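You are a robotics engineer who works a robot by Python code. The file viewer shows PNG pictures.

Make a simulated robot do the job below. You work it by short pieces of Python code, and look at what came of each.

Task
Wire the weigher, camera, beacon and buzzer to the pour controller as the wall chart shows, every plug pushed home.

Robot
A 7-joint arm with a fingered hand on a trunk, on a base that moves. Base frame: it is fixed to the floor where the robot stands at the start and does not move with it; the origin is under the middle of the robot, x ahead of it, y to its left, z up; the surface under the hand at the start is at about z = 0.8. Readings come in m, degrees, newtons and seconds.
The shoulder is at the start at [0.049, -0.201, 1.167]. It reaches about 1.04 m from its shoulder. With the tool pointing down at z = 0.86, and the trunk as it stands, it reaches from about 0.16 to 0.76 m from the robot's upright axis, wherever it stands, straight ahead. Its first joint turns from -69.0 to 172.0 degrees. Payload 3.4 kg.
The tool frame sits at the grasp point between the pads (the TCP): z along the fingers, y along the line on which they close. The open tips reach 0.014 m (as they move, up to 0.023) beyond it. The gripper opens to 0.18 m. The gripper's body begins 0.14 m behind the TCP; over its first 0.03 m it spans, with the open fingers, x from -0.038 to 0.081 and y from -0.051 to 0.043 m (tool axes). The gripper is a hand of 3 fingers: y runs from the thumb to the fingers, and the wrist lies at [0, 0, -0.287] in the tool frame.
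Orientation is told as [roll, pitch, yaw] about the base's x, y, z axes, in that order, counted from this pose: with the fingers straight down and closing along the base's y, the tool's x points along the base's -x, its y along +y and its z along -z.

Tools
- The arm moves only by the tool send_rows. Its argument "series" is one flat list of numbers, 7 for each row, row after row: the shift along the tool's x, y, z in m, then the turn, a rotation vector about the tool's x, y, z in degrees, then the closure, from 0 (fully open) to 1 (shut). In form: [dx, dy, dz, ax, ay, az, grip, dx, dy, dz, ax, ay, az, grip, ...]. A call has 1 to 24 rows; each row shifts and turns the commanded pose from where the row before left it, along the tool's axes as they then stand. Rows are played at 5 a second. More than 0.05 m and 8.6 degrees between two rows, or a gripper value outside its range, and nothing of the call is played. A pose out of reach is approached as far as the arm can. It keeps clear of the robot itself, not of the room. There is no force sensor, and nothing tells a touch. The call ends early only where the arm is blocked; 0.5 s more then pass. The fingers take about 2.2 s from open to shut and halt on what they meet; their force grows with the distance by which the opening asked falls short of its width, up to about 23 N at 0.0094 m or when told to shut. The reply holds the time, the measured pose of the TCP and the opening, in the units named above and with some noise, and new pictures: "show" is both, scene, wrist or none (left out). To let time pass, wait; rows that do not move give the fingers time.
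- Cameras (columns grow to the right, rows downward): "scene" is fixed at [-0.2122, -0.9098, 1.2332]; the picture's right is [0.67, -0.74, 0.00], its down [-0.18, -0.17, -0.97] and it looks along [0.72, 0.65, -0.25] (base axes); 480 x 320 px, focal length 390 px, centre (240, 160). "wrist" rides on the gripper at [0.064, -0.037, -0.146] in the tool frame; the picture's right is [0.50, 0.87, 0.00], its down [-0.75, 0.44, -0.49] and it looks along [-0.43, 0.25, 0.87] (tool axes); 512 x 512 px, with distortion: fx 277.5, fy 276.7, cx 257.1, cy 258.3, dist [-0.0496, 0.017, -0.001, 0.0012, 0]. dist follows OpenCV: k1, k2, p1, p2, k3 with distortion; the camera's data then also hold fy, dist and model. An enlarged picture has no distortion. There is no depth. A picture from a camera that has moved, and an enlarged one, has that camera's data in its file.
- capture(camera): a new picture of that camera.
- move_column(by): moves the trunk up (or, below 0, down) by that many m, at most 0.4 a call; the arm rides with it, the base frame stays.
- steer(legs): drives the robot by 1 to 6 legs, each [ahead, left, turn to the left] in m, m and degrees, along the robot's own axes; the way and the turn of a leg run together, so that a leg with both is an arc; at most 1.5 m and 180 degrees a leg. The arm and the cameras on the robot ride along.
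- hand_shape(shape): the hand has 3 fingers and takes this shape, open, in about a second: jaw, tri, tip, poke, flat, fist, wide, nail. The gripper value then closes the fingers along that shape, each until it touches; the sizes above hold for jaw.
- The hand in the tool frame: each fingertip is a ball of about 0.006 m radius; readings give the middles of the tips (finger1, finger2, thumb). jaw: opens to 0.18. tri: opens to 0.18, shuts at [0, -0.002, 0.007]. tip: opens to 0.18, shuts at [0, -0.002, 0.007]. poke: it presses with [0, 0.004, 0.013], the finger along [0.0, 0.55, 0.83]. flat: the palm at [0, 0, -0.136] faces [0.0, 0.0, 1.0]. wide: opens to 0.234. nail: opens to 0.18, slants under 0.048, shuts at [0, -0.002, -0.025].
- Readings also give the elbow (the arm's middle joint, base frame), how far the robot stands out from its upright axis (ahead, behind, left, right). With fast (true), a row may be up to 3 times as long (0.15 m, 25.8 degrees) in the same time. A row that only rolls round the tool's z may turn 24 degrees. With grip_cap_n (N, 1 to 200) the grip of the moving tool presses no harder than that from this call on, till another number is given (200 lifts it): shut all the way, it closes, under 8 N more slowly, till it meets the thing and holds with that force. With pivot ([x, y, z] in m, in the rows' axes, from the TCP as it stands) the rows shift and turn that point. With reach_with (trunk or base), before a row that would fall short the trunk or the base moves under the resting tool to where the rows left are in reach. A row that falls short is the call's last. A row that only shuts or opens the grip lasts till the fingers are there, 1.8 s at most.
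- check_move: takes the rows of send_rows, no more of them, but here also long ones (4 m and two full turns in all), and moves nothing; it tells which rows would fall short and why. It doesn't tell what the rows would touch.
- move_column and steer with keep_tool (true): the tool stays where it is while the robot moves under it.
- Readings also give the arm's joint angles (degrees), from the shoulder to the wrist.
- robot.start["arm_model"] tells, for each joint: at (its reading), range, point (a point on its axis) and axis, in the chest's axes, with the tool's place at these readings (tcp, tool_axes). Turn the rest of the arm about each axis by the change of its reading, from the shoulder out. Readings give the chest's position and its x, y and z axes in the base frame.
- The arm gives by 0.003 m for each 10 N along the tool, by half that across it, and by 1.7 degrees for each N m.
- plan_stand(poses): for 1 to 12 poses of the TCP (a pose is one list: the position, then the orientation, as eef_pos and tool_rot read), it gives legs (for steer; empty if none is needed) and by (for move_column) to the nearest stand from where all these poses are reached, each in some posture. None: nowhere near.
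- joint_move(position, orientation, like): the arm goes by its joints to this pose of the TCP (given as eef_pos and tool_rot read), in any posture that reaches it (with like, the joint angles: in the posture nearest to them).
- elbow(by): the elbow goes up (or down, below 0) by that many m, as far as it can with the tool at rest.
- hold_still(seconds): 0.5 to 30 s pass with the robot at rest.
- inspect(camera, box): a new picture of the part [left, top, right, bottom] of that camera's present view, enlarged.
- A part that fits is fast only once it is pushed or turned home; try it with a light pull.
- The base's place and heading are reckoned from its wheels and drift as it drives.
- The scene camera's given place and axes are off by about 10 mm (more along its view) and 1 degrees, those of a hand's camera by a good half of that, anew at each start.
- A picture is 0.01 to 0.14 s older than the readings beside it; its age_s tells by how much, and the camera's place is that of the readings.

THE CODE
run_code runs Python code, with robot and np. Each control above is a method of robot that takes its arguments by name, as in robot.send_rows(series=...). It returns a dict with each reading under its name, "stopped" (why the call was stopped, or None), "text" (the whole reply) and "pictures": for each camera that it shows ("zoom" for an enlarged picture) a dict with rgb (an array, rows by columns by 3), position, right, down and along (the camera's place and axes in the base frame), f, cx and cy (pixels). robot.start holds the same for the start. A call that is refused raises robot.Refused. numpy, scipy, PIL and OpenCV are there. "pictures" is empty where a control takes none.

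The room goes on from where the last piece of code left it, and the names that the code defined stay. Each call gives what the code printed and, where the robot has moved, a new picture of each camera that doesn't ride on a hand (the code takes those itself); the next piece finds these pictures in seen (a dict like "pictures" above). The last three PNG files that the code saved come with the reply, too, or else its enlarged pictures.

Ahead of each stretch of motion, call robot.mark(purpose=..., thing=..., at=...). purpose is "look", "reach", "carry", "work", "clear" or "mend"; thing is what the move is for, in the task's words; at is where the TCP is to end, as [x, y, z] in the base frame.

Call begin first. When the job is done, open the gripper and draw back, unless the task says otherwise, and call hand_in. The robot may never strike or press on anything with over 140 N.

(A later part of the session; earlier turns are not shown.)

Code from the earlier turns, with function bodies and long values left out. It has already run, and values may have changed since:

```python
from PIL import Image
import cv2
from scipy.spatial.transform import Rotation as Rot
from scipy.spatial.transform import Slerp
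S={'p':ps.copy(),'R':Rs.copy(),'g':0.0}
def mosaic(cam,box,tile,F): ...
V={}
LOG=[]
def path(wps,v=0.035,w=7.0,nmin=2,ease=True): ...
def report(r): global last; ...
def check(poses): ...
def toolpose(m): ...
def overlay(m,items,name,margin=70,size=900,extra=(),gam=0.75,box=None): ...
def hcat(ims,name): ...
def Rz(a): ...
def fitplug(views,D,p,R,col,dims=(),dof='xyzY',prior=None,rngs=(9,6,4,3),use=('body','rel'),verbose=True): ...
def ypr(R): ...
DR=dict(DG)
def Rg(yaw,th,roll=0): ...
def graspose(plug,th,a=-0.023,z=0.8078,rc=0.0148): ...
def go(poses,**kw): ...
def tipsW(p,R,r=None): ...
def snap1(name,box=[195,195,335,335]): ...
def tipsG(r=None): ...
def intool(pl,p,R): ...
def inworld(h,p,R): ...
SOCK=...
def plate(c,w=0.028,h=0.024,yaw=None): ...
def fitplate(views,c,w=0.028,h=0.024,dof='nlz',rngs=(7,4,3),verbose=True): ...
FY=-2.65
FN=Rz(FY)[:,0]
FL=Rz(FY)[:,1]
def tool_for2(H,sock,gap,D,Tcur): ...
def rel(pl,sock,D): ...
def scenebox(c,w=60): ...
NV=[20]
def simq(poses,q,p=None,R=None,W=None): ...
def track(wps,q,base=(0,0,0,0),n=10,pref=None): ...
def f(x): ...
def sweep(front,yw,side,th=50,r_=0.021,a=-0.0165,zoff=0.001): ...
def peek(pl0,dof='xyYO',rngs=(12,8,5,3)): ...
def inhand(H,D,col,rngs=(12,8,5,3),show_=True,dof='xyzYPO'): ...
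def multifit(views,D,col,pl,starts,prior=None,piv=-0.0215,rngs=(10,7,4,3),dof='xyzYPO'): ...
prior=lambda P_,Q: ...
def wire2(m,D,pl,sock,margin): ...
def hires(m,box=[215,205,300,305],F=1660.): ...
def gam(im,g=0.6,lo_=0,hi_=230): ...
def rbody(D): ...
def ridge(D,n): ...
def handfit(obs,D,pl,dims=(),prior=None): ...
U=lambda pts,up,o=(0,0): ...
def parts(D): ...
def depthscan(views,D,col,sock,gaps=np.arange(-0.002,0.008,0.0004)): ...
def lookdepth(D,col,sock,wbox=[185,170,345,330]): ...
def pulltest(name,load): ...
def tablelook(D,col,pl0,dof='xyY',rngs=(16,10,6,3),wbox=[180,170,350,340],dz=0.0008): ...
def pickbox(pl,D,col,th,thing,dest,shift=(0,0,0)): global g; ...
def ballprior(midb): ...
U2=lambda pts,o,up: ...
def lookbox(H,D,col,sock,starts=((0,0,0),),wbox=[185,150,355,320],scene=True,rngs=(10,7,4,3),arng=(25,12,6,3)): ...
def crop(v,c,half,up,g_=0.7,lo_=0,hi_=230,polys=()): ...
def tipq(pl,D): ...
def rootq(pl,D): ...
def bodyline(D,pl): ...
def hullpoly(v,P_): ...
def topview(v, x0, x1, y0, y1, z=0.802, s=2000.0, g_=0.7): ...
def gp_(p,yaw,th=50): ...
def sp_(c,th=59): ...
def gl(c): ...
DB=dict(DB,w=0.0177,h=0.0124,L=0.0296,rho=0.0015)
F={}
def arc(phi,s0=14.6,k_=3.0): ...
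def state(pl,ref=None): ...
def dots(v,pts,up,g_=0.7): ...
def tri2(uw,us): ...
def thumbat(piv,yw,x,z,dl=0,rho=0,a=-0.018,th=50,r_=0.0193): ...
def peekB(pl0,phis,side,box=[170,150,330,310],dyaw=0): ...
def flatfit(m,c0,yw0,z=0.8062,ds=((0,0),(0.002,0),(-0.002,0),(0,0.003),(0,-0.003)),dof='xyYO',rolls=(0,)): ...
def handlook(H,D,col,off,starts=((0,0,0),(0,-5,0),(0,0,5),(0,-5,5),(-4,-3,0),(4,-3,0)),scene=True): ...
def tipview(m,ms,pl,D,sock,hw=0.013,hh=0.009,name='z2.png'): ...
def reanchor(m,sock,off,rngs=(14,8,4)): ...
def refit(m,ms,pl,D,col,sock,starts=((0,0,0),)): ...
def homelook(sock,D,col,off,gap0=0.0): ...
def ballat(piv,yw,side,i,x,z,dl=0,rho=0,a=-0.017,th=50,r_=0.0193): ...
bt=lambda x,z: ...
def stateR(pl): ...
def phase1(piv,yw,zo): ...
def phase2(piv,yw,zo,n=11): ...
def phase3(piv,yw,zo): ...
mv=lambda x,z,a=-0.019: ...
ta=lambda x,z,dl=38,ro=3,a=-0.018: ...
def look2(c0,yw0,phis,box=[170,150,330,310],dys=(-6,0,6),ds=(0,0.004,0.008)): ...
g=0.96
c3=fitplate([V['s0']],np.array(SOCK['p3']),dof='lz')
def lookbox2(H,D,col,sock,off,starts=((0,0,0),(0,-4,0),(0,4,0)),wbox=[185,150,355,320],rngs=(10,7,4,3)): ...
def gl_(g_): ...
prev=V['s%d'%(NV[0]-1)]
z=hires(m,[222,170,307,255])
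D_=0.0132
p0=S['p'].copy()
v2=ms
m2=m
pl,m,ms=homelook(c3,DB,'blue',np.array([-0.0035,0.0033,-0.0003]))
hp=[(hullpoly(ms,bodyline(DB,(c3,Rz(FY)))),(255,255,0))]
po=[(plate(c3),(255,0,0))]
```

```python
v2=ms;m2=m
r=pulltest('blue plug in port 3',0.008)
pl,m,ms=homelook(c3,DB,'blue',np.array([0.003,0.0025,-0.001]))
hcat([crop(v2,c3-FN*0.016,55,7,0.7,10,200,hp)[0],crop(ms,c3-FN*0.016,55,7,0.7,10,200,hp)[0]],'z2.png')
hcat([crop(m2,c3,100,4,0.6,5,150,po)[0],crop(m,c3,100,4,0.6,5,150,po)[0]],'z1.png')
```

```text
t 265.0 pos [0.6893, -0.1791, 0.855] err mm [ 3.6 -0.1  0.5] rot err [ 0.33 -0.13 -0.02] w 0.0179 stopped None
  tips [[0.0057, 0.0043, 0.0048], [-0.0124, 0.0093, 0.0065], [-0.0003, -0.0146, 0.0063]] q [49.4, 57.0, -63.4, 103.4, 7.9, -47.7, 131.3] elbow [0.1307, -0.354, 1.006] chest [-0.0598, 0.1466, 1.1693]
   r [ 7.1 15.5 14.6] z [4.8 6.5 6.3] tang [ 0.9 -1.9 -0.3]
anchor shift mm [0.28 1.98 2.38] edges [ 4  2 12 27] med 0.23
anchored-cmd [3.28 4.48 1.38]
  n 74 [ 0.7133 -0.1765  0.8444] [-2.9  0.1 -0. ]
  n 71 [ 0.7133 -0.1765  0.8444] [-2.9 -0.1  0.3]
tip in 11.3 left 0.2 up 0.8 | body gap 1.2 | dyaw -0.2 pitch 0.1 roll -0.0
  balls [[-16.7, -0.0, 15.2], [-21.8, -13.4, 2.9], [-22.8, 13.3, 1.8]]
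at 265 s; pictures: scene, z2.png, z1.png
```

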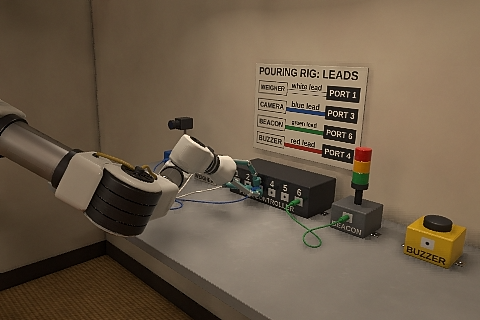

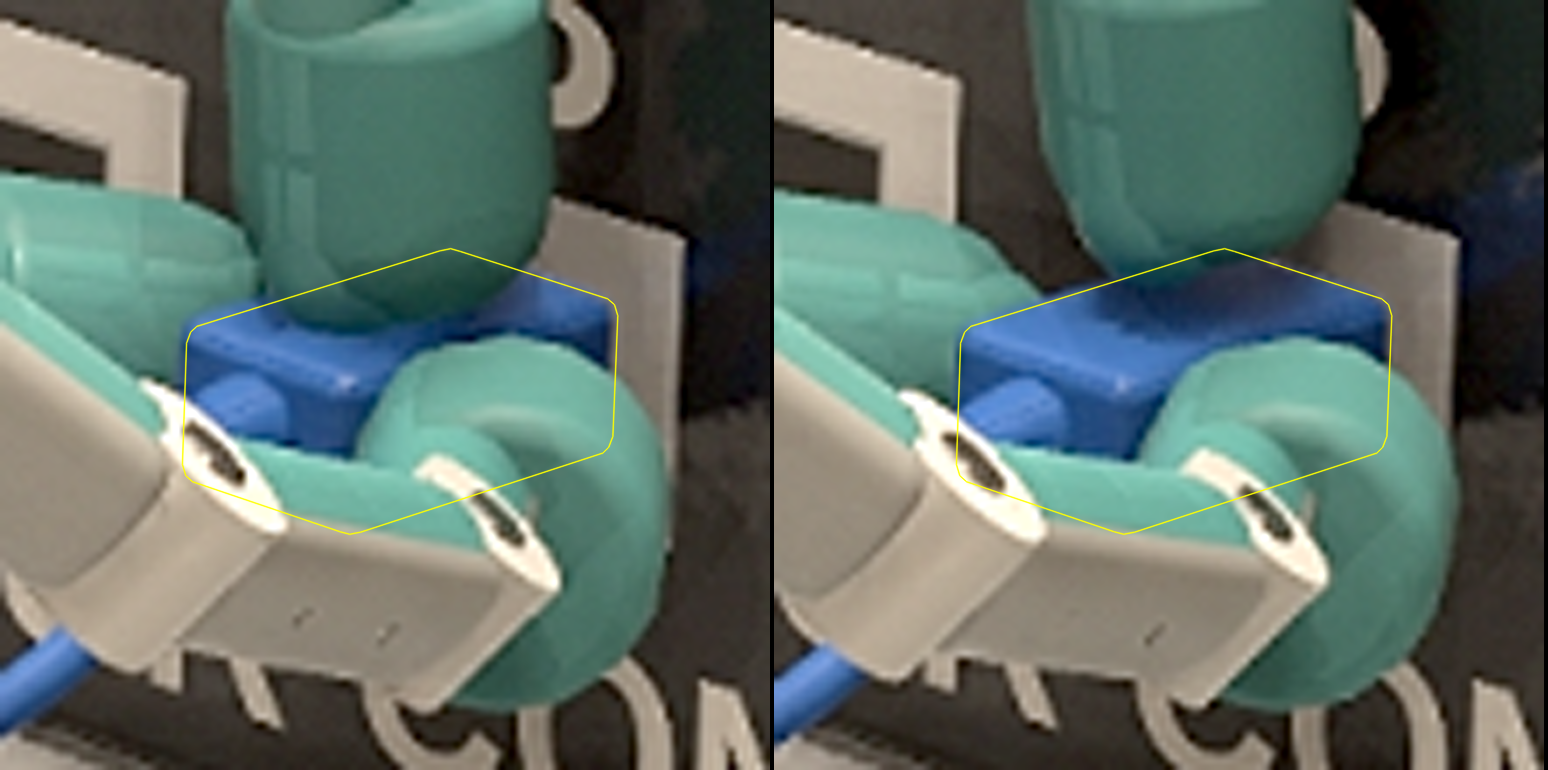

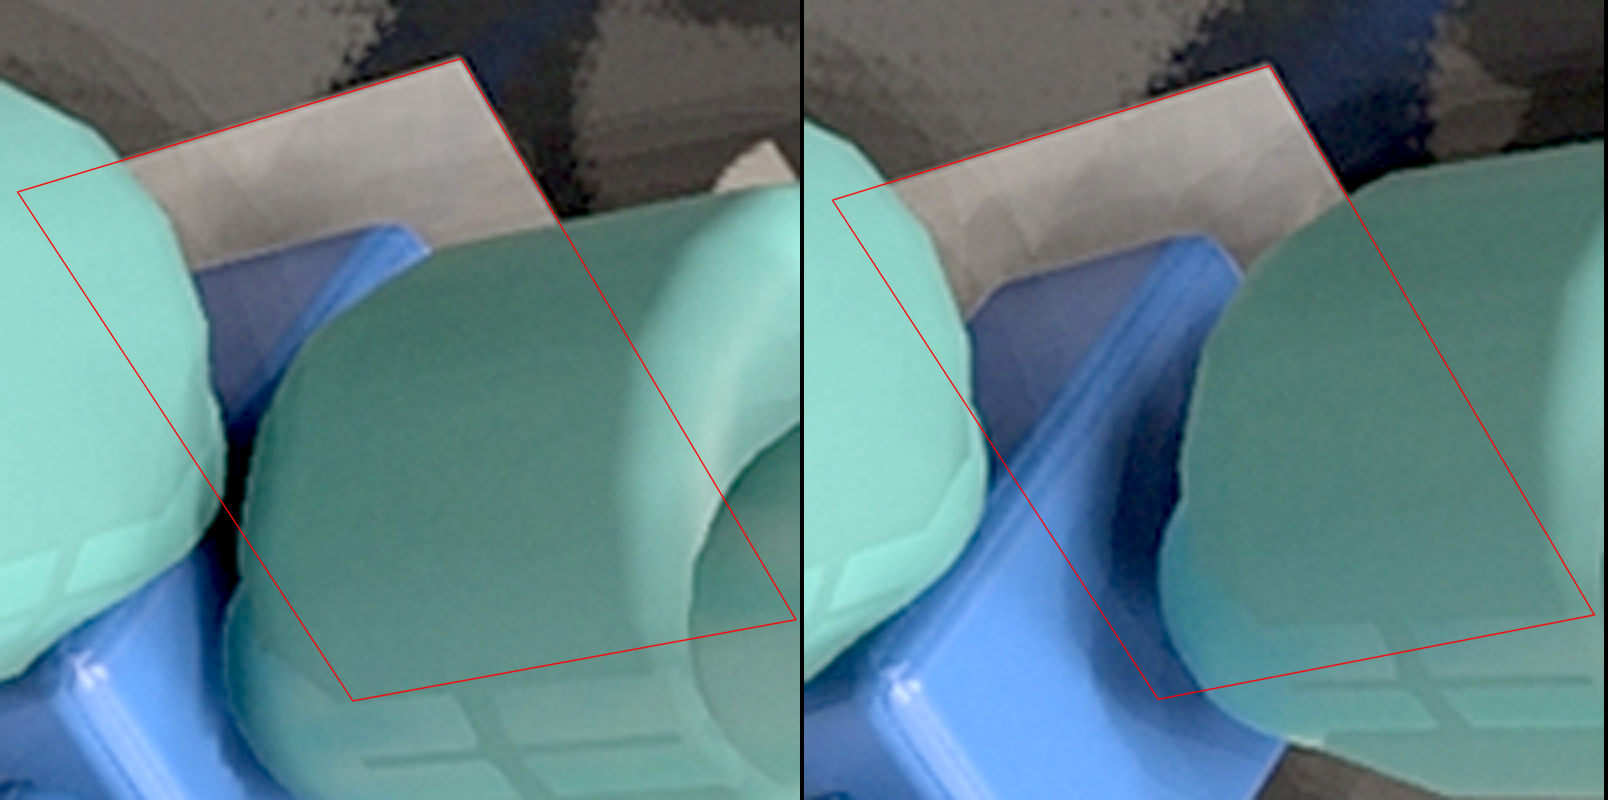

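```python
for L_ in LOG:
    if L_['clock']<92 and 'fingertips' in L_:
        t_=np.array(L_['fingertips']);print(L_['clock'],np.round(L_['eef_pos'],3),'w %.1f'%(L_['gripper_width']*1000),'r',np.round(np.hypot(t_[:,0],t_[:,1])*1000,1),'z',np.round(t_[:,2]*1000,1))
cz=fitplate([V['s0']],np.array([0.690,-0.6835,0.8437]),dof='lz');c4=fitplate([V['s0']],np.array(SOCK['p4']),dof='lz')
W=[('rB',*gp_((0.4032,0.3973),87,52)),('p4',*sp_(c4,56)),('rA',*gp_((0.3618,0.3993),87.6,52)),('mid',np.array([0.5,-0.15,0.9]),Rg(35,54)),('buz',*sp_(cz,56))]
for b in [(0,0,0,0),(0,-0.15,0,0),(0,-0.22,0,0),(0,-0.3,0,0),(0.05,-0.25,0,0)]:
    print(b);track(W,last['joint angles'],np.array(b,float))
```

```text
4.1 [0.562 0.236 1.019] w 109.4 r [60.7 60.6 60.9] z [7.3 7.6 7.4]
7.3 [0.592 0.291 0.904] w 36.1 r [23.6 22.8 24.2] z [7.5 6.6 7. ]
11.0 [0.588 0.33  0.857] w 26.1 r [19.2 19.6 20.3] z [6.9 7.4 6.8]
12.6 [0.588 0.339 0.822] w 26.1 r [19.2 19.6 20.3] z [6.9 7.4 6.8]
14.4 [0.59  0.34  0.822] w 12.3 r [1.9 7.8 9.5] z [3.3 4.5 5.3]
15.7 [0.59 0.34 0.82] w 26.6 r [18.7 19.8 18.9] z [7.7 7.4 6.9]
17.7 [0.588 0.34  0.818] w 16.2 r [16.2 15.6 15. ] z [7.3 8.5 7.6]
18.6 [0.588 0.34  0.818] w 13.7 r [ 7.7 12.4 12.7] z [4.9 7.2 6.6]
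20.4 [0.587 0.336 0.848] w 14.6 r [ 9.8 13.8 12.7] z [5.1 6.8 6.6]
27.1 [ 0.637 -0.324  0.855] w 12.5 r [13.2 14.8 13.4] z [6.9 7.7 7.5]
29.2 [ 0.649 -0.324  0.856] w 12.5 r [13.2 14.8 13.4] z [6.9 7.7 7.5]
31.1 [ 0.674 -0.325  0.856] w 12.5 r [13.2 13.9 13.4] z [6.9 7.7 7.5]
32.1 [ 0.672 -0.324  0.856] w 19.5 r [15.4 17.  17.3] z [7.1 8.1 7.5]
34.5 [ 0.661 -0.325  0.853] w 15.0 r [ 6.5 12.8 11.7] z [4.8 6.4 5.8]
36.8 [ 0.678 -0.325  0.857] w 16.2 r [ 3.6 13.6  9.5] z [2.9 6.3 5.3]
39.7 [ 0.656 -0.326  0.852] w 11.4 r [ 7.5 13.3 12.1] z [5.2 6.6 7.8]
41.7 [ 0.673 -0.324  0.856] w 14.1 r [ 7.  13.6 10.8] z [3.9 7.4 5.4]
42.9 [ 0.675 -0.325  0.856] w 14.0 r [ 6.1 13.6 11.7] z [4.2 7.5 6.3]
44.5 [ 0.678 -0.324  0.854] w 14.6 r [ 3.1 11.9 10.6] z [2.1 6.8 6.4]
46.2 [ 0.676 -0.325  0.855] w 12.5 r [ 9.5 14.5 10.7] z [4.7 6.2 6.4]
48.6 [ 0.654 -0.325  0.882] w 24.0 r [19.2 18.6 18.8] z [7.3 7.3 7.2]
50.1 [ 0.654 -0.325  0.883] w 24.0 r [19.2 18.6 18.8] z [7.3 7.3 7.2]
54.2 [ 0.528 -0.026  0.852] w 24.0 r [19.2 18.6 18.8] z [7.3 7.3 7.2]
58.2 [ 0.532 -0.014  0.819] w 13.2 r [ 5.6 12.3 11.6] z [5.5 5.9 7.3]
63.2 [ 0.629 -0.48   0.856] w 12.9 r [12.5 14.2 12.7] z [8.5 8.  6.3]
65.8 [ 0.544 -0.232  0.846] w 24.5 r [19.6 18.5 19.2] z [7.5 8.1 7.1]
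68.1 [ 0.556 -0.221  0.817] w 18.1 r [ 7.9 10.5 13.3] z [5.5 5.9 5.7]
69.5 [ 0.556 -0.22   0.832] w 17.1 r [ 8.4 11.9 15.3] z [5.2 6.7 6.4]
72.0 [ 0.556 -0.22   0.832] w 17.1 r [ 8.4 11.9 15.3] z [5.2 6.7 6.4]
75.3 [ 0.633 -0.481  0.853] w 15.4 r [ 8.4 11.8 14. ] z [5.2 7.1 7.3]
76.6 [ 0.642 -0.482  0.857] w 15.4 r [ 8.4 11.8 14. ] z [5.2 7.1 7.3]
78.9 [ 0.666 -0.483  0.856] w 13.8 r [ 3.4  9.3 13.2] z [3.6 5.9 6. ]
82.0 [ 0.653 -0.482  0.85 ] w 15.5 r [11.8 11.4 11.5] z [5.5 7.5 5.9]
84.2 [ 0.674 -0.482  0.85 ] w 16.4 r [10.6 10.4 12.7] z [5.  5.4 5.7]
85.6 [ 0.671 -0.481  0.848] w 14.3 r [12.6 11.5 13.1] z [7.5 7.1 7.2]
89.1 [ 0.645 -0.482  0.898] w 23.7 r [18.5 20.  19.3] z [6.6 7.3 6.1]
90.8 [ 0.505 -0.481  0.898] w 24.0 r [18.5 20.  19.3] z [6.6 7.3 6.1]
plate n [92] med 0.31 [ 0.69   -0.6831  0.8433] off plane -1.22 size 28.00 24.00
plate n [57] med 0.15 [ 0.712  -0.2271  0.8437] off plane -0.33 size 28.00 24.00
(0, 0, 0, 0)
   rB       [ 77.  28. -99. 115.  64. -30.  66.] err 0.000 sv 0.062 [ 0.29 -0.2   1.05]
   p4       [ 52.  61. -64. 101.  19. -45. 124.] err 0.000 sv 0.070 [ 0.12 -0.37  1.03]
   rA       [ 71.  29. -94. 120.  56. -36.  69.] err 0.000 sv 0.075 [ 0.28 -0.21  1.02]
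   mid      [ 68.  90. -82. 129.  65. -21.  75.] err 0.000 sv 0.039 [-0.01 -0.43  1.16]
   buz      [ 70.  53. -29.  21.  91. -51.   3.] err 0.066 sv 0.005 [ 0.2  -0.34  1.1 ]
(0, -0.15, 0, 0)
   rB       [ 75.   6. -97.  98.  59. -33.  72.] err 0.000 sv 0.068 [ 0.32 -0.21  1.03]
   p4       [ 52.  45. -63. 105.  10. -62. 127.] err 0.000 sv 0.084 [ 0.18 -0.45  0.97]
   rA       [ 68.   7. -92. 103.  51. -40.  74.] err 0.000 sv 0.084 [ 0.3  -0.21  0.99]
   mid      [ 53.  73. -70. 136.  31. -39. 106.] err 0.000 sv 0.075 [ 0.07 -0.56  1.08]
   buz      [ 64.  72. -70.  70.  85. -21.  60.] err 0.000 sv 0.035 [ 0.09 -0.56  1.1 ]
(0, -0.22, 0, 0)
   rB       [ 75.  -4. -97.  86.  61. -33.  71.] err 0.000 sv 0.065 [ 0.31 -0.21  1.03]
   p4       [ 52.  36. -64. 104.   6. -69. 128.] err 0.000 sv 0.084 [ 0.2  -0.47  0.95]
   rA       [ 68.  -4. -92.  92.  52. -40.  73.] err 0.000 sv 0.081 [ 0.3  -0.21  0.99]
   mid      [ 52.  61. -69. 137.  26. -51. 109.] err 0.000 sv 0.093 [ 0.12 -0.59  1.03]
   buz      [ 56.  74. -66.  83.  55. -21.  90.] err 0.000 sv 0.042 [ 0.07 -0.63  1.09]
(0, -0.3, 0, 0)
   rB       [ 75. -18. -96.  70.  68. -32.  65.] err 0.000 sv 0.055 [ 0.29 -0.2   1.04]
   p4       [ 54.  26. -66. 100.   2. -74. 129.] err 0.000 sv 0.077 [ 0.23 -0.49  0.94]
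   rA       [ 69. -16. -93.  76.  57. -37.  70.] err 0.000 sv 0.071 [ 0.28 -0.21  1.01]
   mid      [ 53.  47. -71. 135.  20. -62. 112.] err 0.000 sv 0.087 [ 0.17 -0.61  0.98]
   buz      [ 48.  72. -58.  92.  35. -28. 109.] err 0.000 sv 0.059 [ 0.07 -0.71  1.07]
(0.05, -0.25, 0, 0)
   rB       [ 71.  -8. -96.  88.  51. -37.  79.] err 0.000 sv 0.078 [ 0.35 -0.22  1.  ]
   p4       [ 48.  35. -63. 112.   2. -76. 129.] err 0.000 sv 0.098 [ 0.24 -0.5   0.93]
   rA       [ 63.  -8. -92.  93.  44. -44.  78.] err 0.000 sv 0.094 [ 0.32 -0.21  0.96]
   mid      [ 47.  58. -68. 144.  18. -59. 113.] err 0.000 sv 0.103 [ 0.17 -0.61  1.  ]
   buz      [ 42.  81. -59.  95.  36. -19. 111.] err 0.000 sv 0.040 [ 0.07 -0.67  1.1 ]
at 265 s; pictures: none, as the robot has not moved
```

```python
plR=[F['rB'][0]+[0,0.001,0],Rz(87.3)]
gp,gR=graspose(plR,52,a=-0.024,z=0.8048);pre=gp+[0,0,0.022]
p0=S['p'].copy();Ra=S['R'].copy();sl=Slerp([0,1],Rot.from_matrix([Ra,gR]))
rel_=[(p0,Ra,0.90),(p0-FN*0.001+[0,0,0.001],Ra,0.87)]
sv=dict(S);S.update(p=rel_[-1][0],g=0.87)
poses=rel_+path([(p0-FN*0.022+[0,0,0.022],Ra,0.86),(np.array([0.595,-0.10,0.91]),sl(0.15).as_matrix(),0.86),(np.array([0.48,0.18,0.905]),sl(0.7).as_matrix(),0.86),(pre+[0.008,-0.03,0.022],sl(0.97).as_matrix(),0.86),(pre,gR,0.86)],v=0.038,w=7);S.update(sv)
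print(len(poses),check(poses))
for q_,pts in simq(poses,last['joint angles'])[::2]: print(np.round(q_),np.round(pts[3],2),np.round(pts[5],2))
```

```text
22 every row is in reach
[ 50.  57. -64. 103.   8. -48. 131.] [ 0.13 -0.36  1.01] [ 0.44 -0.16  1.  ]
[ 50.  58. -63. 106.   9. -50. 131.] [ 0.12 -0.36  1.01] [ 0.43 -0.16  1.01]
[ 49.  64. -63. 117.  11. -52. 131.] [ 0.1  -0.38  1.03] [ 0.39 -0.16  1.04]
[ 50.  67. -65. 126.  15. -49. 125.] [ 0.09 -0.39  1.05] [ 0.35 -0.14  1.06]
[ 53.  68. -68. 130.  21. -44. 116.] [ 0.09 -0.39  1.06] [ 0.34 -0.12  1.07]
[ 57.  65. -71. 132.  29. -42. 105.] [ 0.11 -0.38  1.05] [ 0.34 -0.1   1.07]
[ 62.  60. -75. 132.  39. -41.  95.] [ 0.15 -0.36  1.05] [ 0.35 -0.06  1.07]
[ 68.  53. -79. 131.  49. -41.  84.] [ 0.19 -0.34  1.05] [ 0.36 -0.02  1.08]
[ 72.  46. -83. 128.  59. -40.  74.] [ 0.23 -0.3   1.05] [0.38 0.03 1.07]
[ 74.  37. -87. 123.  65. -39.  67.] [ 0.26 -0.25  1.05] [0.39 0.09 1.05]
[ 73.  29. -89. 118.  66. -38.  62.] [ 0.28 -0.21  1.03] [0.39 0.14 1.02]
at 265 s; pictures: scene
```

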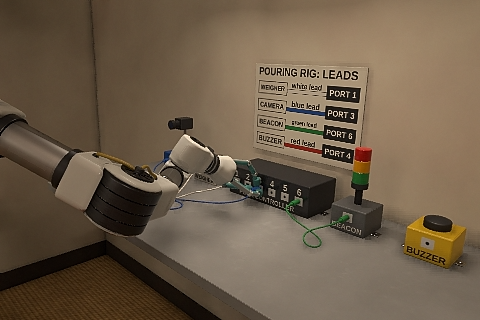

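```python
robot.mark(purpose='reach',thing='red plug',at=pre.tolist())
r=go(poses,grip_cap_n=18)
pl,m=tablelook(DR,'red',plR,dz=0.0003,wbox=[170,160,345,335]);_,*plz=fitplug([m],DR,*pl,'red',dof='xyzY',use=('body','rel','pin'),rngs=(4,3))
hcat([overlay(m,[(DR,*pl)],None,60,800)],'z1.png')
ms2=mosaic('scene',[55,140,335,260],70,1170.);hcat([cv2.resize(gam(ms2['rgb'].astype(float),0.7),None,fx=1.8,fy=1.8,interpolation=cv2.INTER_CUBIC)],'z3.png')
```

```text
t 270.5 pos [0.4005, 0.3733, 0.8378] err mm [-1.6  0.5  0.7] rot err [ 0.11 -0.18 -0.05] w 0.0275 stopped None
  tips [[0.0161, 0.0104, 0.0067], [-0.0158, 0.0101, 0.0076], [0.0007, -0.0187, 0.0067]] q [73.0, 28.6, -90.2, 117.1, 65.6, -37.3, 62.1] elbow [0.2842, -0.2033, 1.0334] chest [-0.0593, 0.1486, 1.1678]
view 106 tool-cmd [-2.2  0.8  1.4]
fit n [190] med 0.48 p [0.4049 0.3952 0.8067] yaw 87.3 pitch(up) -0.0 roll 0.0 {}
fit n [197] med 0.49 p [0.4047 0.3949 0.8072] yaw 87.3 pitch(up) -0.0 roll 0.0 {}
at 271 s; pictures: scene, z1.png, z3.png
```

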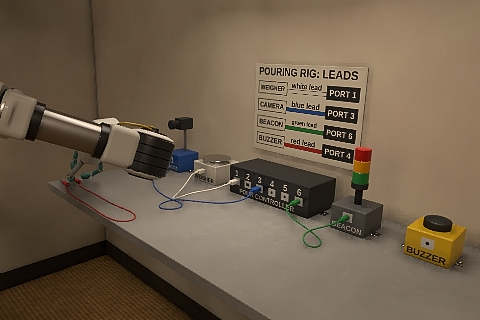

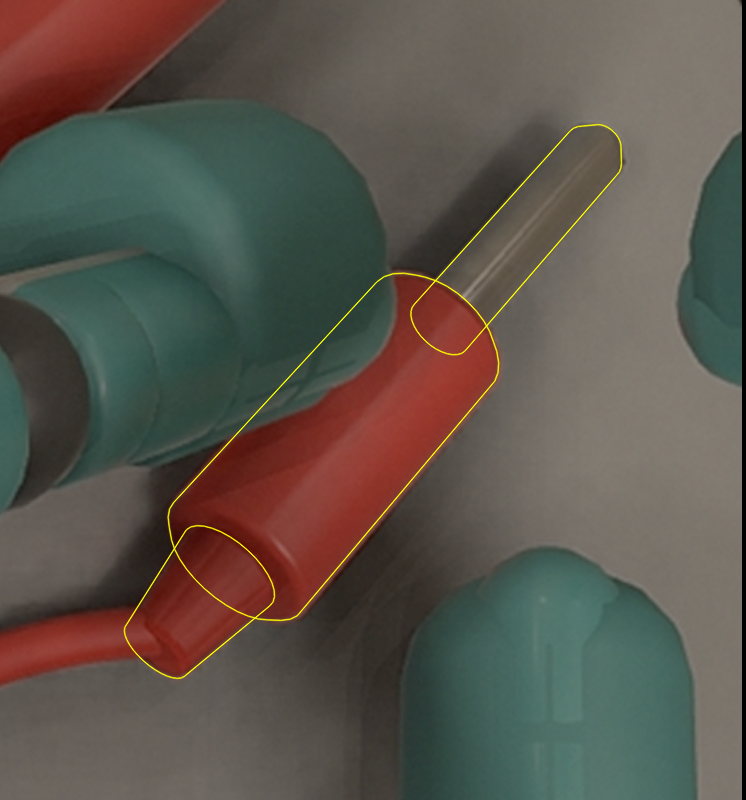

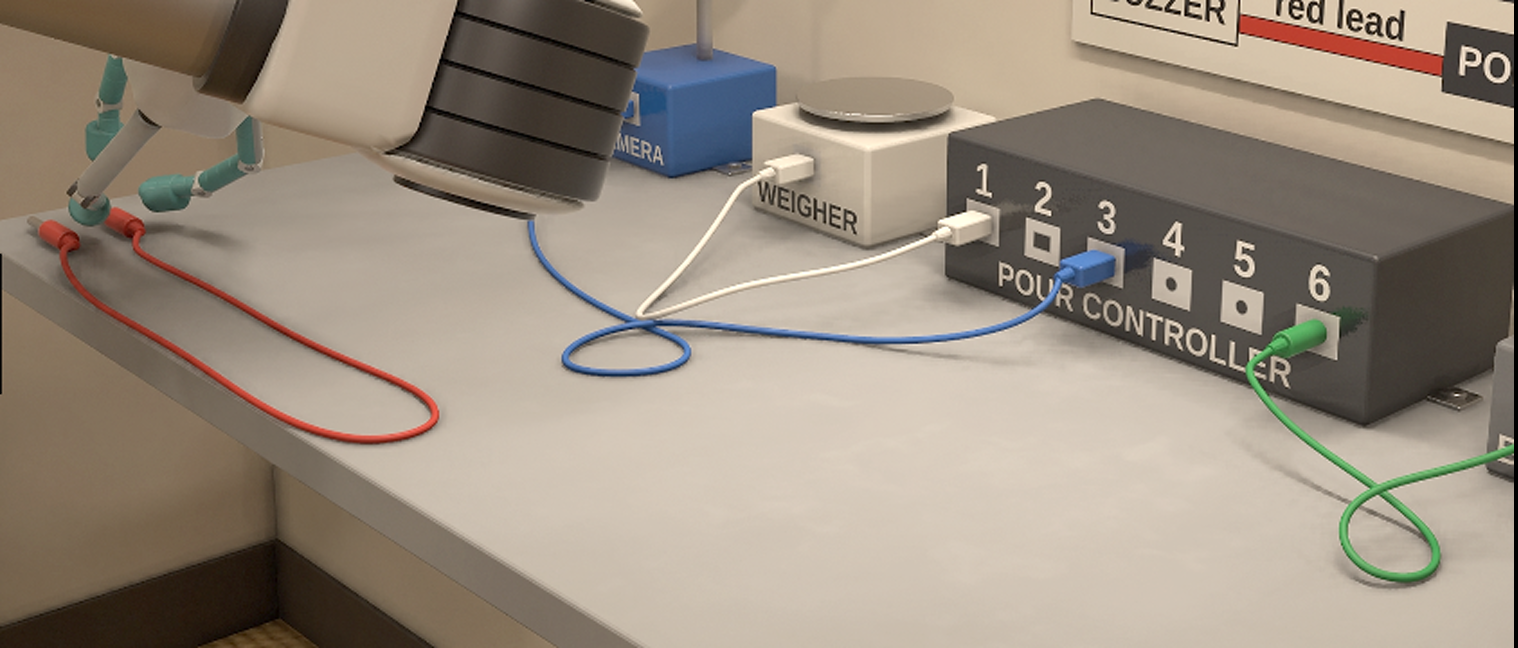

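```python
def pickround(pl,thing,dest,shift=(0,0,0),z=0.8048):
    gp,gR=graspose(pl,52,a=-0.024,z=z)
    r=go(path([(gp+[0,0,0.0012],gR,0.86)],v=0.008)+[(gp,gR,0.87),(gp,gR,0.908),(gp,gR,0.95),(gp,gR,0.95)],grip_cap_n=6);tipsG()
    H=intool(pl,gp+[0,0,0.001],gR)
    robot.mark(purpose='carry',thing=thing,at=list(map(float,dest)))
    r=go(path([(gp+[0,0,0.018]+np.array(shift),gR,0.95)],v=0.005));tipsG();return H
plR=[np.array([0.4042,0.3954,0.8067]),Rz(87.3)];g=0.95
H=pickround(plR,'red plug to port 4',c4-FN*0.06,(0.002,-0.003,0))
def handlookR(H,off,D=DR,col='red'):
    NV[0]+=1;m=snap1('w%d'%NV[0],[185,165,350,330]);o=toolpose(m)[0]-S['p'];m['position']=m['position']-o+off;p,R=toolpose(m)
    pl=inworld(H,p,R);ms=mosaic('scene',scenebox(pl[0]),60,2340.);tw=tipsW(p,R);midb=(tw[1]+tw[2])/2
    pr=lambda P_,Q:np.repeat(((midb-P_)@Q)[1]/0.0012,12)
    pl=multifit([m,ms],D,col,pl,[(0,0,0),(0,-6,0),(0,6,0),(5,0,0),(-5,0,0),(0,-12,0)],pr,rngs=(10,7,4,3),dof='xyzYP');print('  balls',np.round((tw-pl[0])@pl[1]*1000,1).tolist())
    hcat([overlay(m,[(D,*pl)],None,60,800),overlay(ms,[(D,*pl)],None,60,700)],'z1.png');return intool(pl,p,R),pl,m,ms
H,pl,m,ms=handlookR(H,np.array([-0.001,0.0035,0.0003]))
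```

```text
t 273.0 pos [0.4028, 0.3695, 0.8171] err mm [-0.2 -0.8  2. ] rot err [ 0.26 -0.05  0.05] w 0.0162 stopped None
  tips [[0.0066, 0.0039, 0.0053], [-0.0095, 0.0071, 0.0075], [-0.0006, -0.0127, 0.0053]] q [72.2, 28.6, -92.0, 115.4, 65.1, -35.0, 60.6] elbow [0.2808, -0.2045, 1.0228] chest [-0.059, 0.1486, 1.1668]
   r [ 7.7 11.9 12.7] z [5.3 7.5 5.3] tang [ 0.1 -1.4 -0.6]
t 274.7 pos [0.4055, 0.3659, 0.8334] err mm [ 0.5 -1.4  0.3] rot err [ 0.18 -0.11  0.05] w 0.0152 stopped None
  tips [[0.0058, 0.0018, 0.005], [-0.01, 0.006, 0.0071], [-0.0005, -0.0135, 0.0059]] q [73.7, 29.2, -91.0, 116.6, 66.8, -36.2, 60.8] elbow [0.2849, -0.2074, 1.0367] chest [-0.0588, 0.1504, 1.167]
   r [ 6.1 11.7 13.5] z [5.  7.1 5.9] tang [-1.3 -0.2 -0.5]
  n 119 [0.4028 0.3967 0.8226] [89.8 -2.4  0. ]
  n 117 [0.4029 0.3968 0.8225] [89.8 -2.3 -0. ]
  n 92 [0.4034 0.3966 0.8217] [88.9 -3.8  0.1]
  n 38 [0.4046 0.3969 0.8229] [87.4 -1.   0.1]
  balls [[-18.8, -0.3, 11.6], [-24.3, -11.6, 0.9], [-25.3, 10.1, 0.4]]
at 275 s; pictures: scene, z1.png
```

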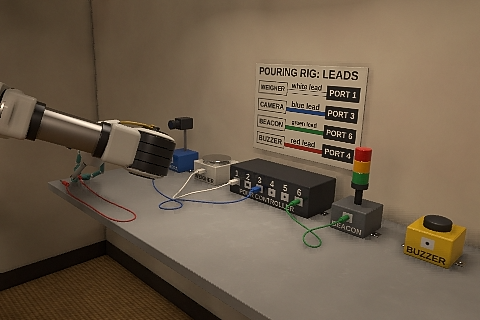

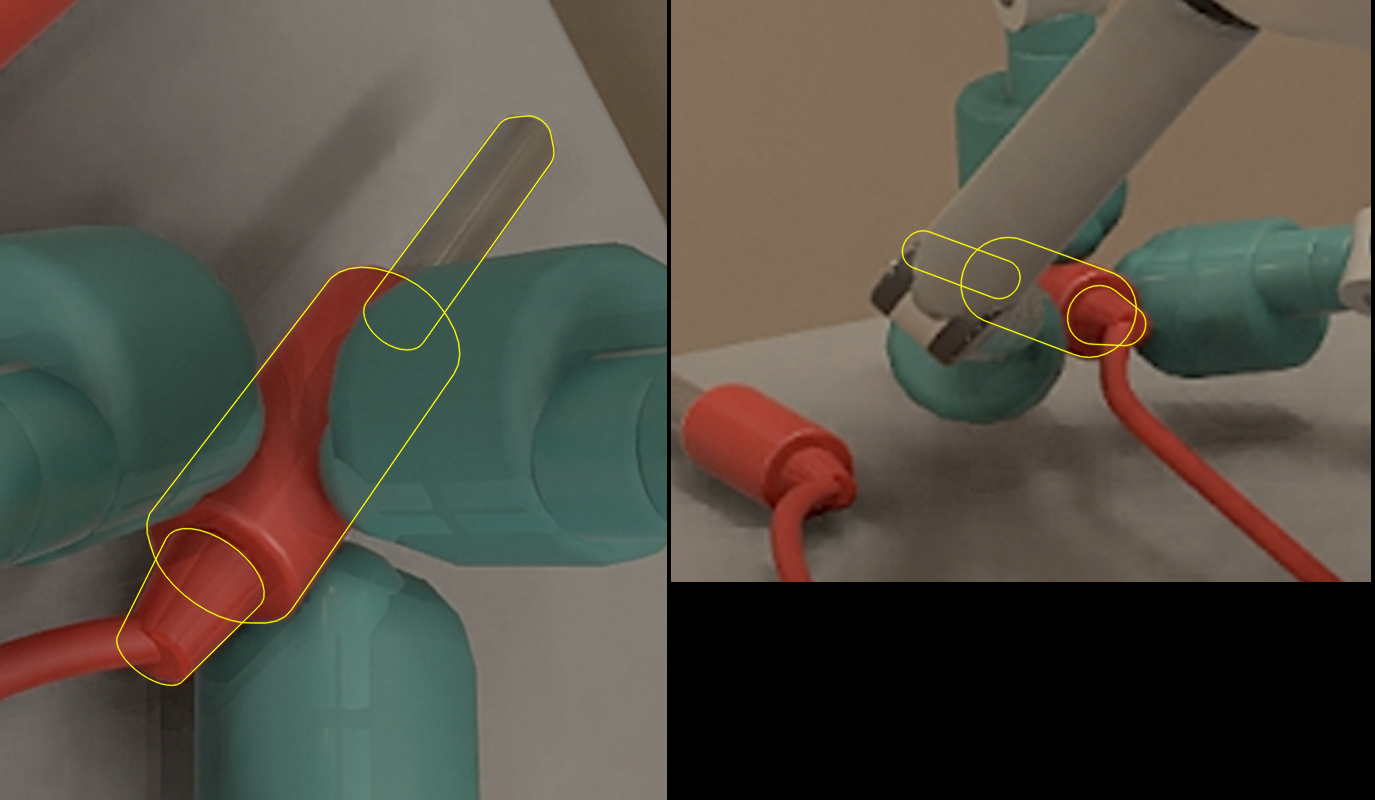

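```python
off4=np.array([0.003,0.0027,-0.0018])
tp,tR=tool_for2(H,c4,0.014,DR,S['R']);tp=tp-off4
# level the pin
def roundpose(H,sock,gap,D,Tcur):
    f_=Tcur@H[1][:,0];yaw,pit,_=ypr(Tcur@H[1]);T=Rz(FY)@Rot.from_euler('y',pit,degrees=True).as_matrix()@Rz(-yaw)@Tcur
    return sock-FN*gap-T@(H[0]+H[1][:,0]*D['Lp']),T
print(tp,np.round(ypr(tR@H[1]),1),np.round(Rz(-FY)@tR[:,2],3))
sl=Slerp([0,1],Rot.from_matrix([S['R'],tR]));p0=S['p'].copy()
r=go([(p0+[0.001,-0.002,0.002],S['R'],g),(p0+[0.003,-0.006,0.006],S['R'],g),(p0+[0.005,-0.011,0.010],S['R'],g)],grip_cap_n=4);tipsG()
H,pl,m,ms=handlookR(H,np.array([-0.001,0.0035,0.0003]))
```

```text
[ 0.6402 -0.2279  0.8551] [-2.7 -0.  -0. ] [ 0.813 -0.031 -0.582]
t 275.7 pos [0.4115, 0.3556, 0.8428] err mm [ 1.5 -0.7 -0.3] rot err [ 0.09 -0.    0.18] w 0.0174 stopped None
  tips [[0.0072, 0.0038, 0.0058], [-0.0109, 0.0059, 0.0063], [-0.0005, -0.0135, 0.0059]] q [75.0, 30.8, -90.5, 117.3, 69.7, -36.4, 59.2] elbow [0.2827, -0.218, 1.0427] chest [-0.0588, 0.1504, 1.167]
   r [ 8.1 12.4 13.5] z [5.8 6.3 5.9] tang [-0.3  0.3 -0.5]
  n 138 [0.4087 0.3859 0.8328] [88.9 -1.3  0. ]
  n 137 [0.4087 0.3859 0.8328] [88.9 -1.3  0.1]
  n 135 [0.4087 0.3859 0.8328] [88.9 -1.2 -0.1]
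  n 43 [0.4079 0.3865 0.8305] [91.1 -3.3  0.2]
  balls [[-16.8, -0.8, 13.0], [-25.3, -11.4, 1.0], [-25.5, 10.6, 0.7]]
at 276 s; pictures: scene, z1.png
```

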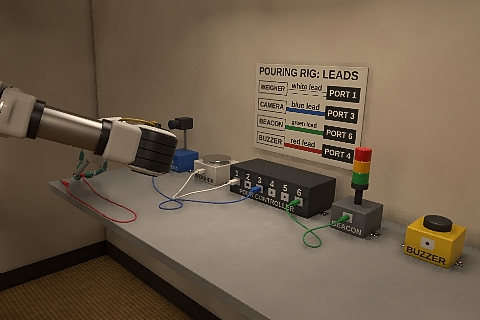

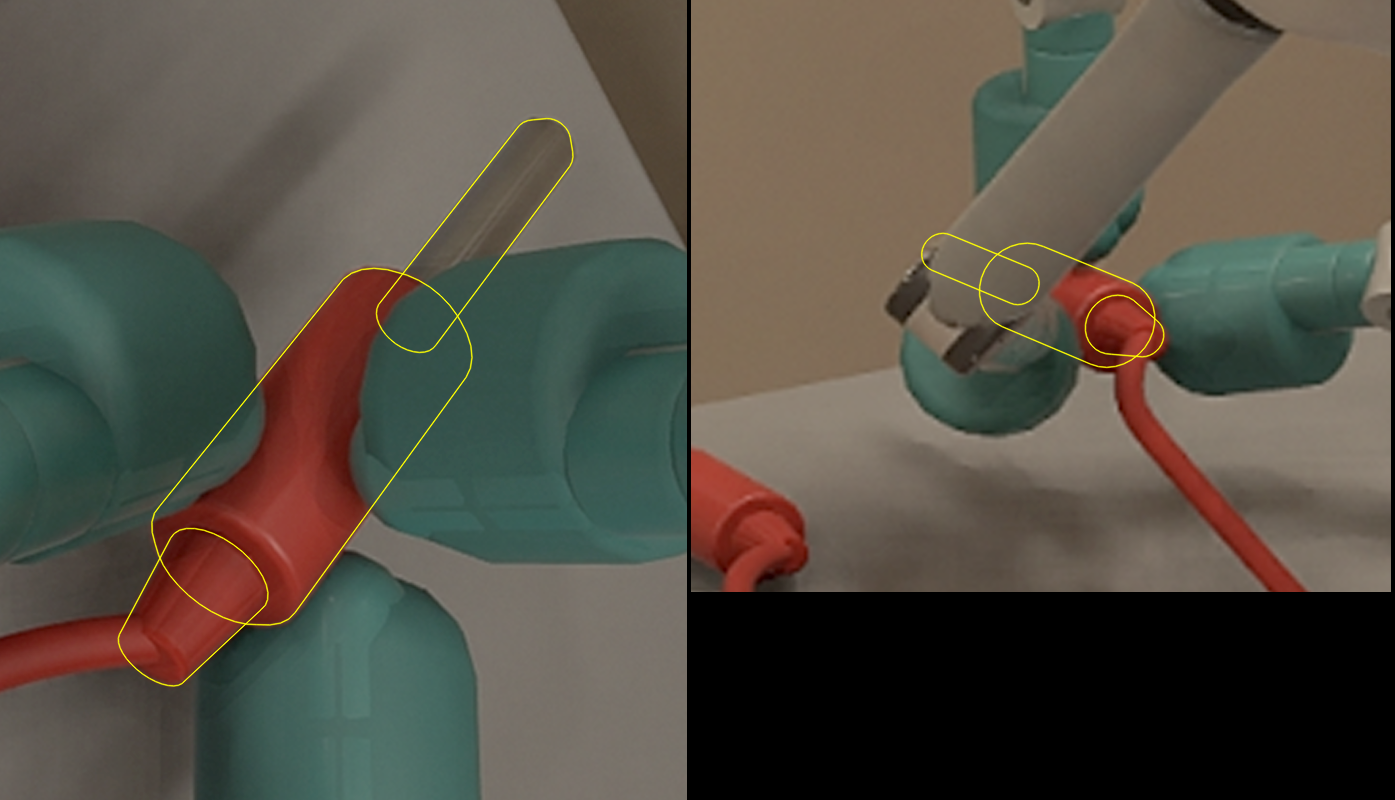

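```python
tp,tR=tool_for2(H,c4,0.014,DR,S['R']);tp=tp-off4
sl=Slerp([0,1],Rot.from_matrix([S['R'],tR]))
poses=path([(np.array([0.455,0.18,0.872]),sl(0.3).as_matrix(),g),(np.array([0.505,-0.06,0.878]),sl(0.7).as_matrix(),g),(tp-FN*0.055+[0,0.010,0.012],sl(0.97).as_matrix(),g),(tp,tR,g)],v=0.028,w=5.5)
print(len(poses),check(poses))
o_=simq(poses,last['joint angles']);print(np.round(o_[-1][0]),np.round(o_[-1][1][3],2),min(b[3][2] for _,b in o_))
r=go(poses);tipsG()
def lookR(H,sock,off,starts=((0,0,0),(0,-5,0),(0,5,0),(4,0,0),(-4,0,0)),scene=True,rngs=(10,7,4,3),wbox=[190,140,360,310],D=DR,col='red'):
    NV[0]+=1;m=snap1('w%d'%NV[0],wbox);reanchor(m,sock,off,(20,12,6,3));p,R=toolpose(m)
    pl=inworld(H,p,R);ms=mosaic('scene',scenebox(pl[0]+FN*0.005),60,2340.);V['s%d'%NV[0]]=ms;print('predicted:',end=' ');rel(pl,sock,D)
    tw=tipsW(p,R);midb=(tw[1]+tw[2])/2;pr=lambda P_,Q:np.repeat(((midb-P_)@Q)[1]/0.0012,12)
    pl=multifit([m,ms] if scene else [m],D,col,pl,starts,pr,rngs=rngs,dof='xyzYP');print('   fitted:',end=' ');rel(pl,sock,D);print('  balls',np.round((tw-pl[0])@pl[1]*1000,1).tolist())
    hcat([overlay(m,[(D,*pl)],None,40,800,extra=[plate(sock)]),overlay(ms,[(D,*pl)],None,25,800,extra=[plate(sock)])],'z1.png');return intool(pl,p,R),pl,m,ms
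H,pl,m,ms=lookR(H,c4,off4)
```

```text
26 every row is in reach
[ 53.  68. -67. 110.  19. -48. 130.] [ 0.09 -0.39  1.06] 1.0390786977264015
t 278.8 pos [0.4819, 0.035, 0.8776] err mm [-0.5  0.1  0.7] rot err [ 0.3   0.07 -0.03] w 0.0178 stopped None
  tips [[0.0072, 0.0038, 0.0058], [-0.0109, 0.0059, 0.0063], [-0.0005, -0.0135, 0.0059]] q [52.8, 69.4, -73.3, 136.9, 27.9, -40.7, 105.5] elbow [0.0865, -0.3978, 1.0641] chest [-0.0603, 0.1463, 1.1684]
t 282.0 pos [0.6407, -0.2286, 0.8568] err mm [ 0.4 -1.2  1.4] rot err [ 0.14 -0.51  0.1 ] w 0.0179 stopped None
  tips [[0.0072, 0.0038, 0.0058], [-0.0109, 0.0059, 0.0063], [-0.0005, -0.0135, 0.0059]] q [51.7, 67.3, -66.1, 110.7, 18.3, -48.8, 129.7] elbow [0.0927, -0.3895, 1.0537] chest [-0.06, 0.1461, 1.1677]
   r [ 8.1 12.4 13.5] z [5.8 6.3 5.9] tang [-0.3  0.3 -0.5]
anchor shift mm [-0.85 -0.86  0.79] edges [30 30 30 30] med 0.05
anchored-cmd [ 2.15  1.84 -1.01]
predicted: tip in -14.8 left -0.7 up 1.0 | body gap 43.3 | dyaw 0.2 pitch 0.3 roll 0.1
  n 126 [ 0.6687 -0.2257  0.8436] [-2.4 -1.4 -0. ]
  n 126 [ 0.6687 -0.2257  0.8436] [-2.4 -1.4  0.1]
  n 125 [ 0.6687 -0.2257  0.8436] [-2.4 -1.4  0.1]
  n 53 [ 0.6673 -0.2271  0.8449] [-6.3 -2.6  0.1]
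   fitted: tip in -14.8 left -0.4 up -0.7 | body gap 43.3 | dyaw 0.3 pitch -1.4 roll -0.0
  balls [[-17.1, -1.0, 13.5], [-25.4, -11.6, 1.2], [-25.5, 10.4, 0.9]]
at 282 s; pictures: scene, z1.png
```

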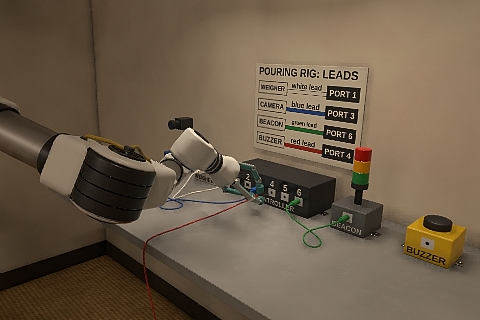

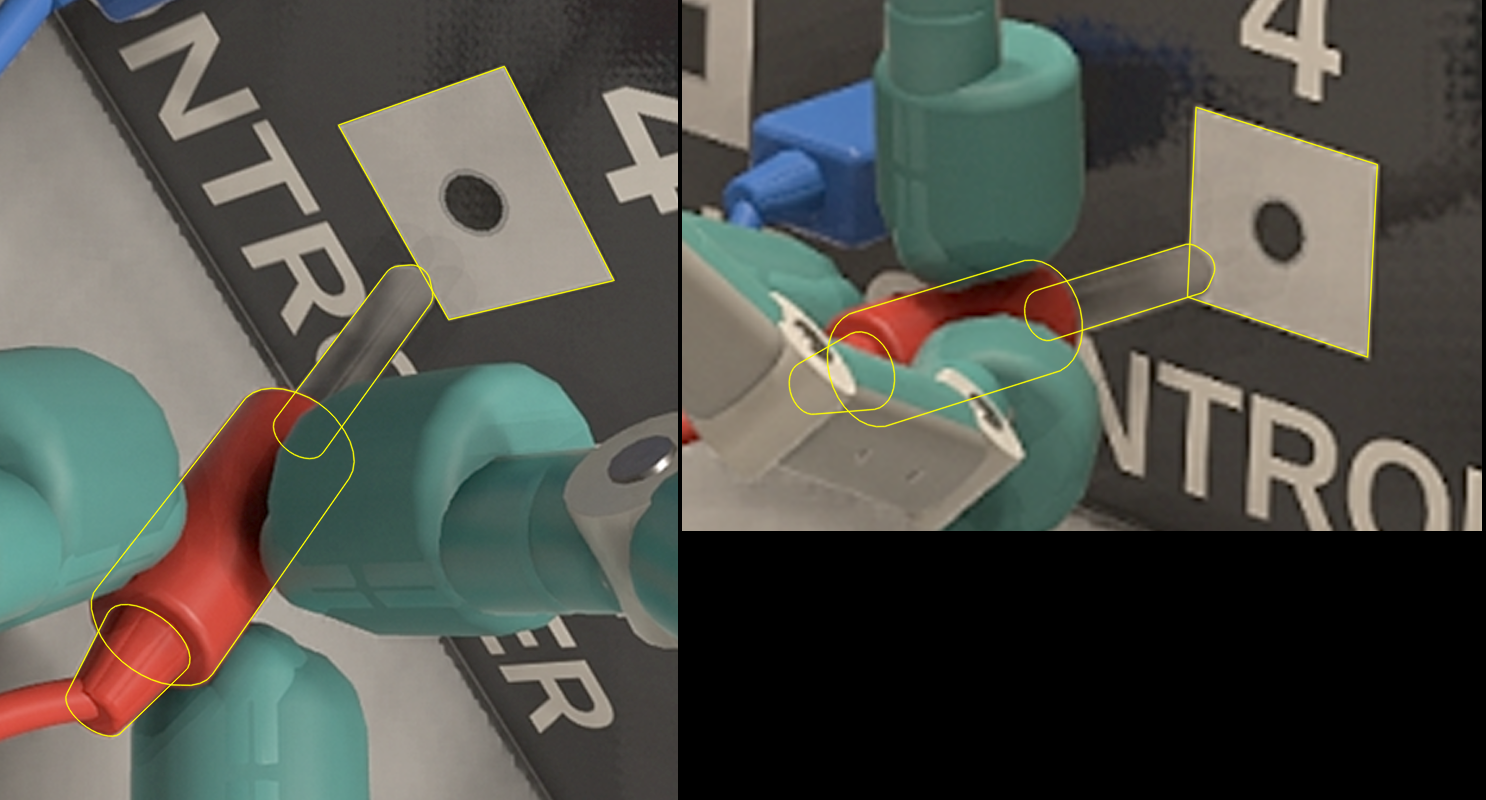

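```python
ms2=mosaic('scene',[90,170,290,320],75,1170.);V['sH']=ms2;hcat([cv2.resize(gam(ms2['rgb'].astype(float),0.55),None,fx=2,fy=2,interpolation=cv2.INTER_CUBIC)],'z1.png')
c_=robot.capture(camera='wrist')['pictures']['wrist'];Image.fromarray(gam(c_['rgb'].astype(float),0.7)).resize((1024,1024),Image.LANCZOS).save('z2.png')
print(last['stands out'],last['robot x, y, heading'])
```

```text
[0.749, 0.282, 0.267, 0.63] [-0.0924, 0.1535, -0.1]
at 286 s; pictures: z1.png, z2.png
```

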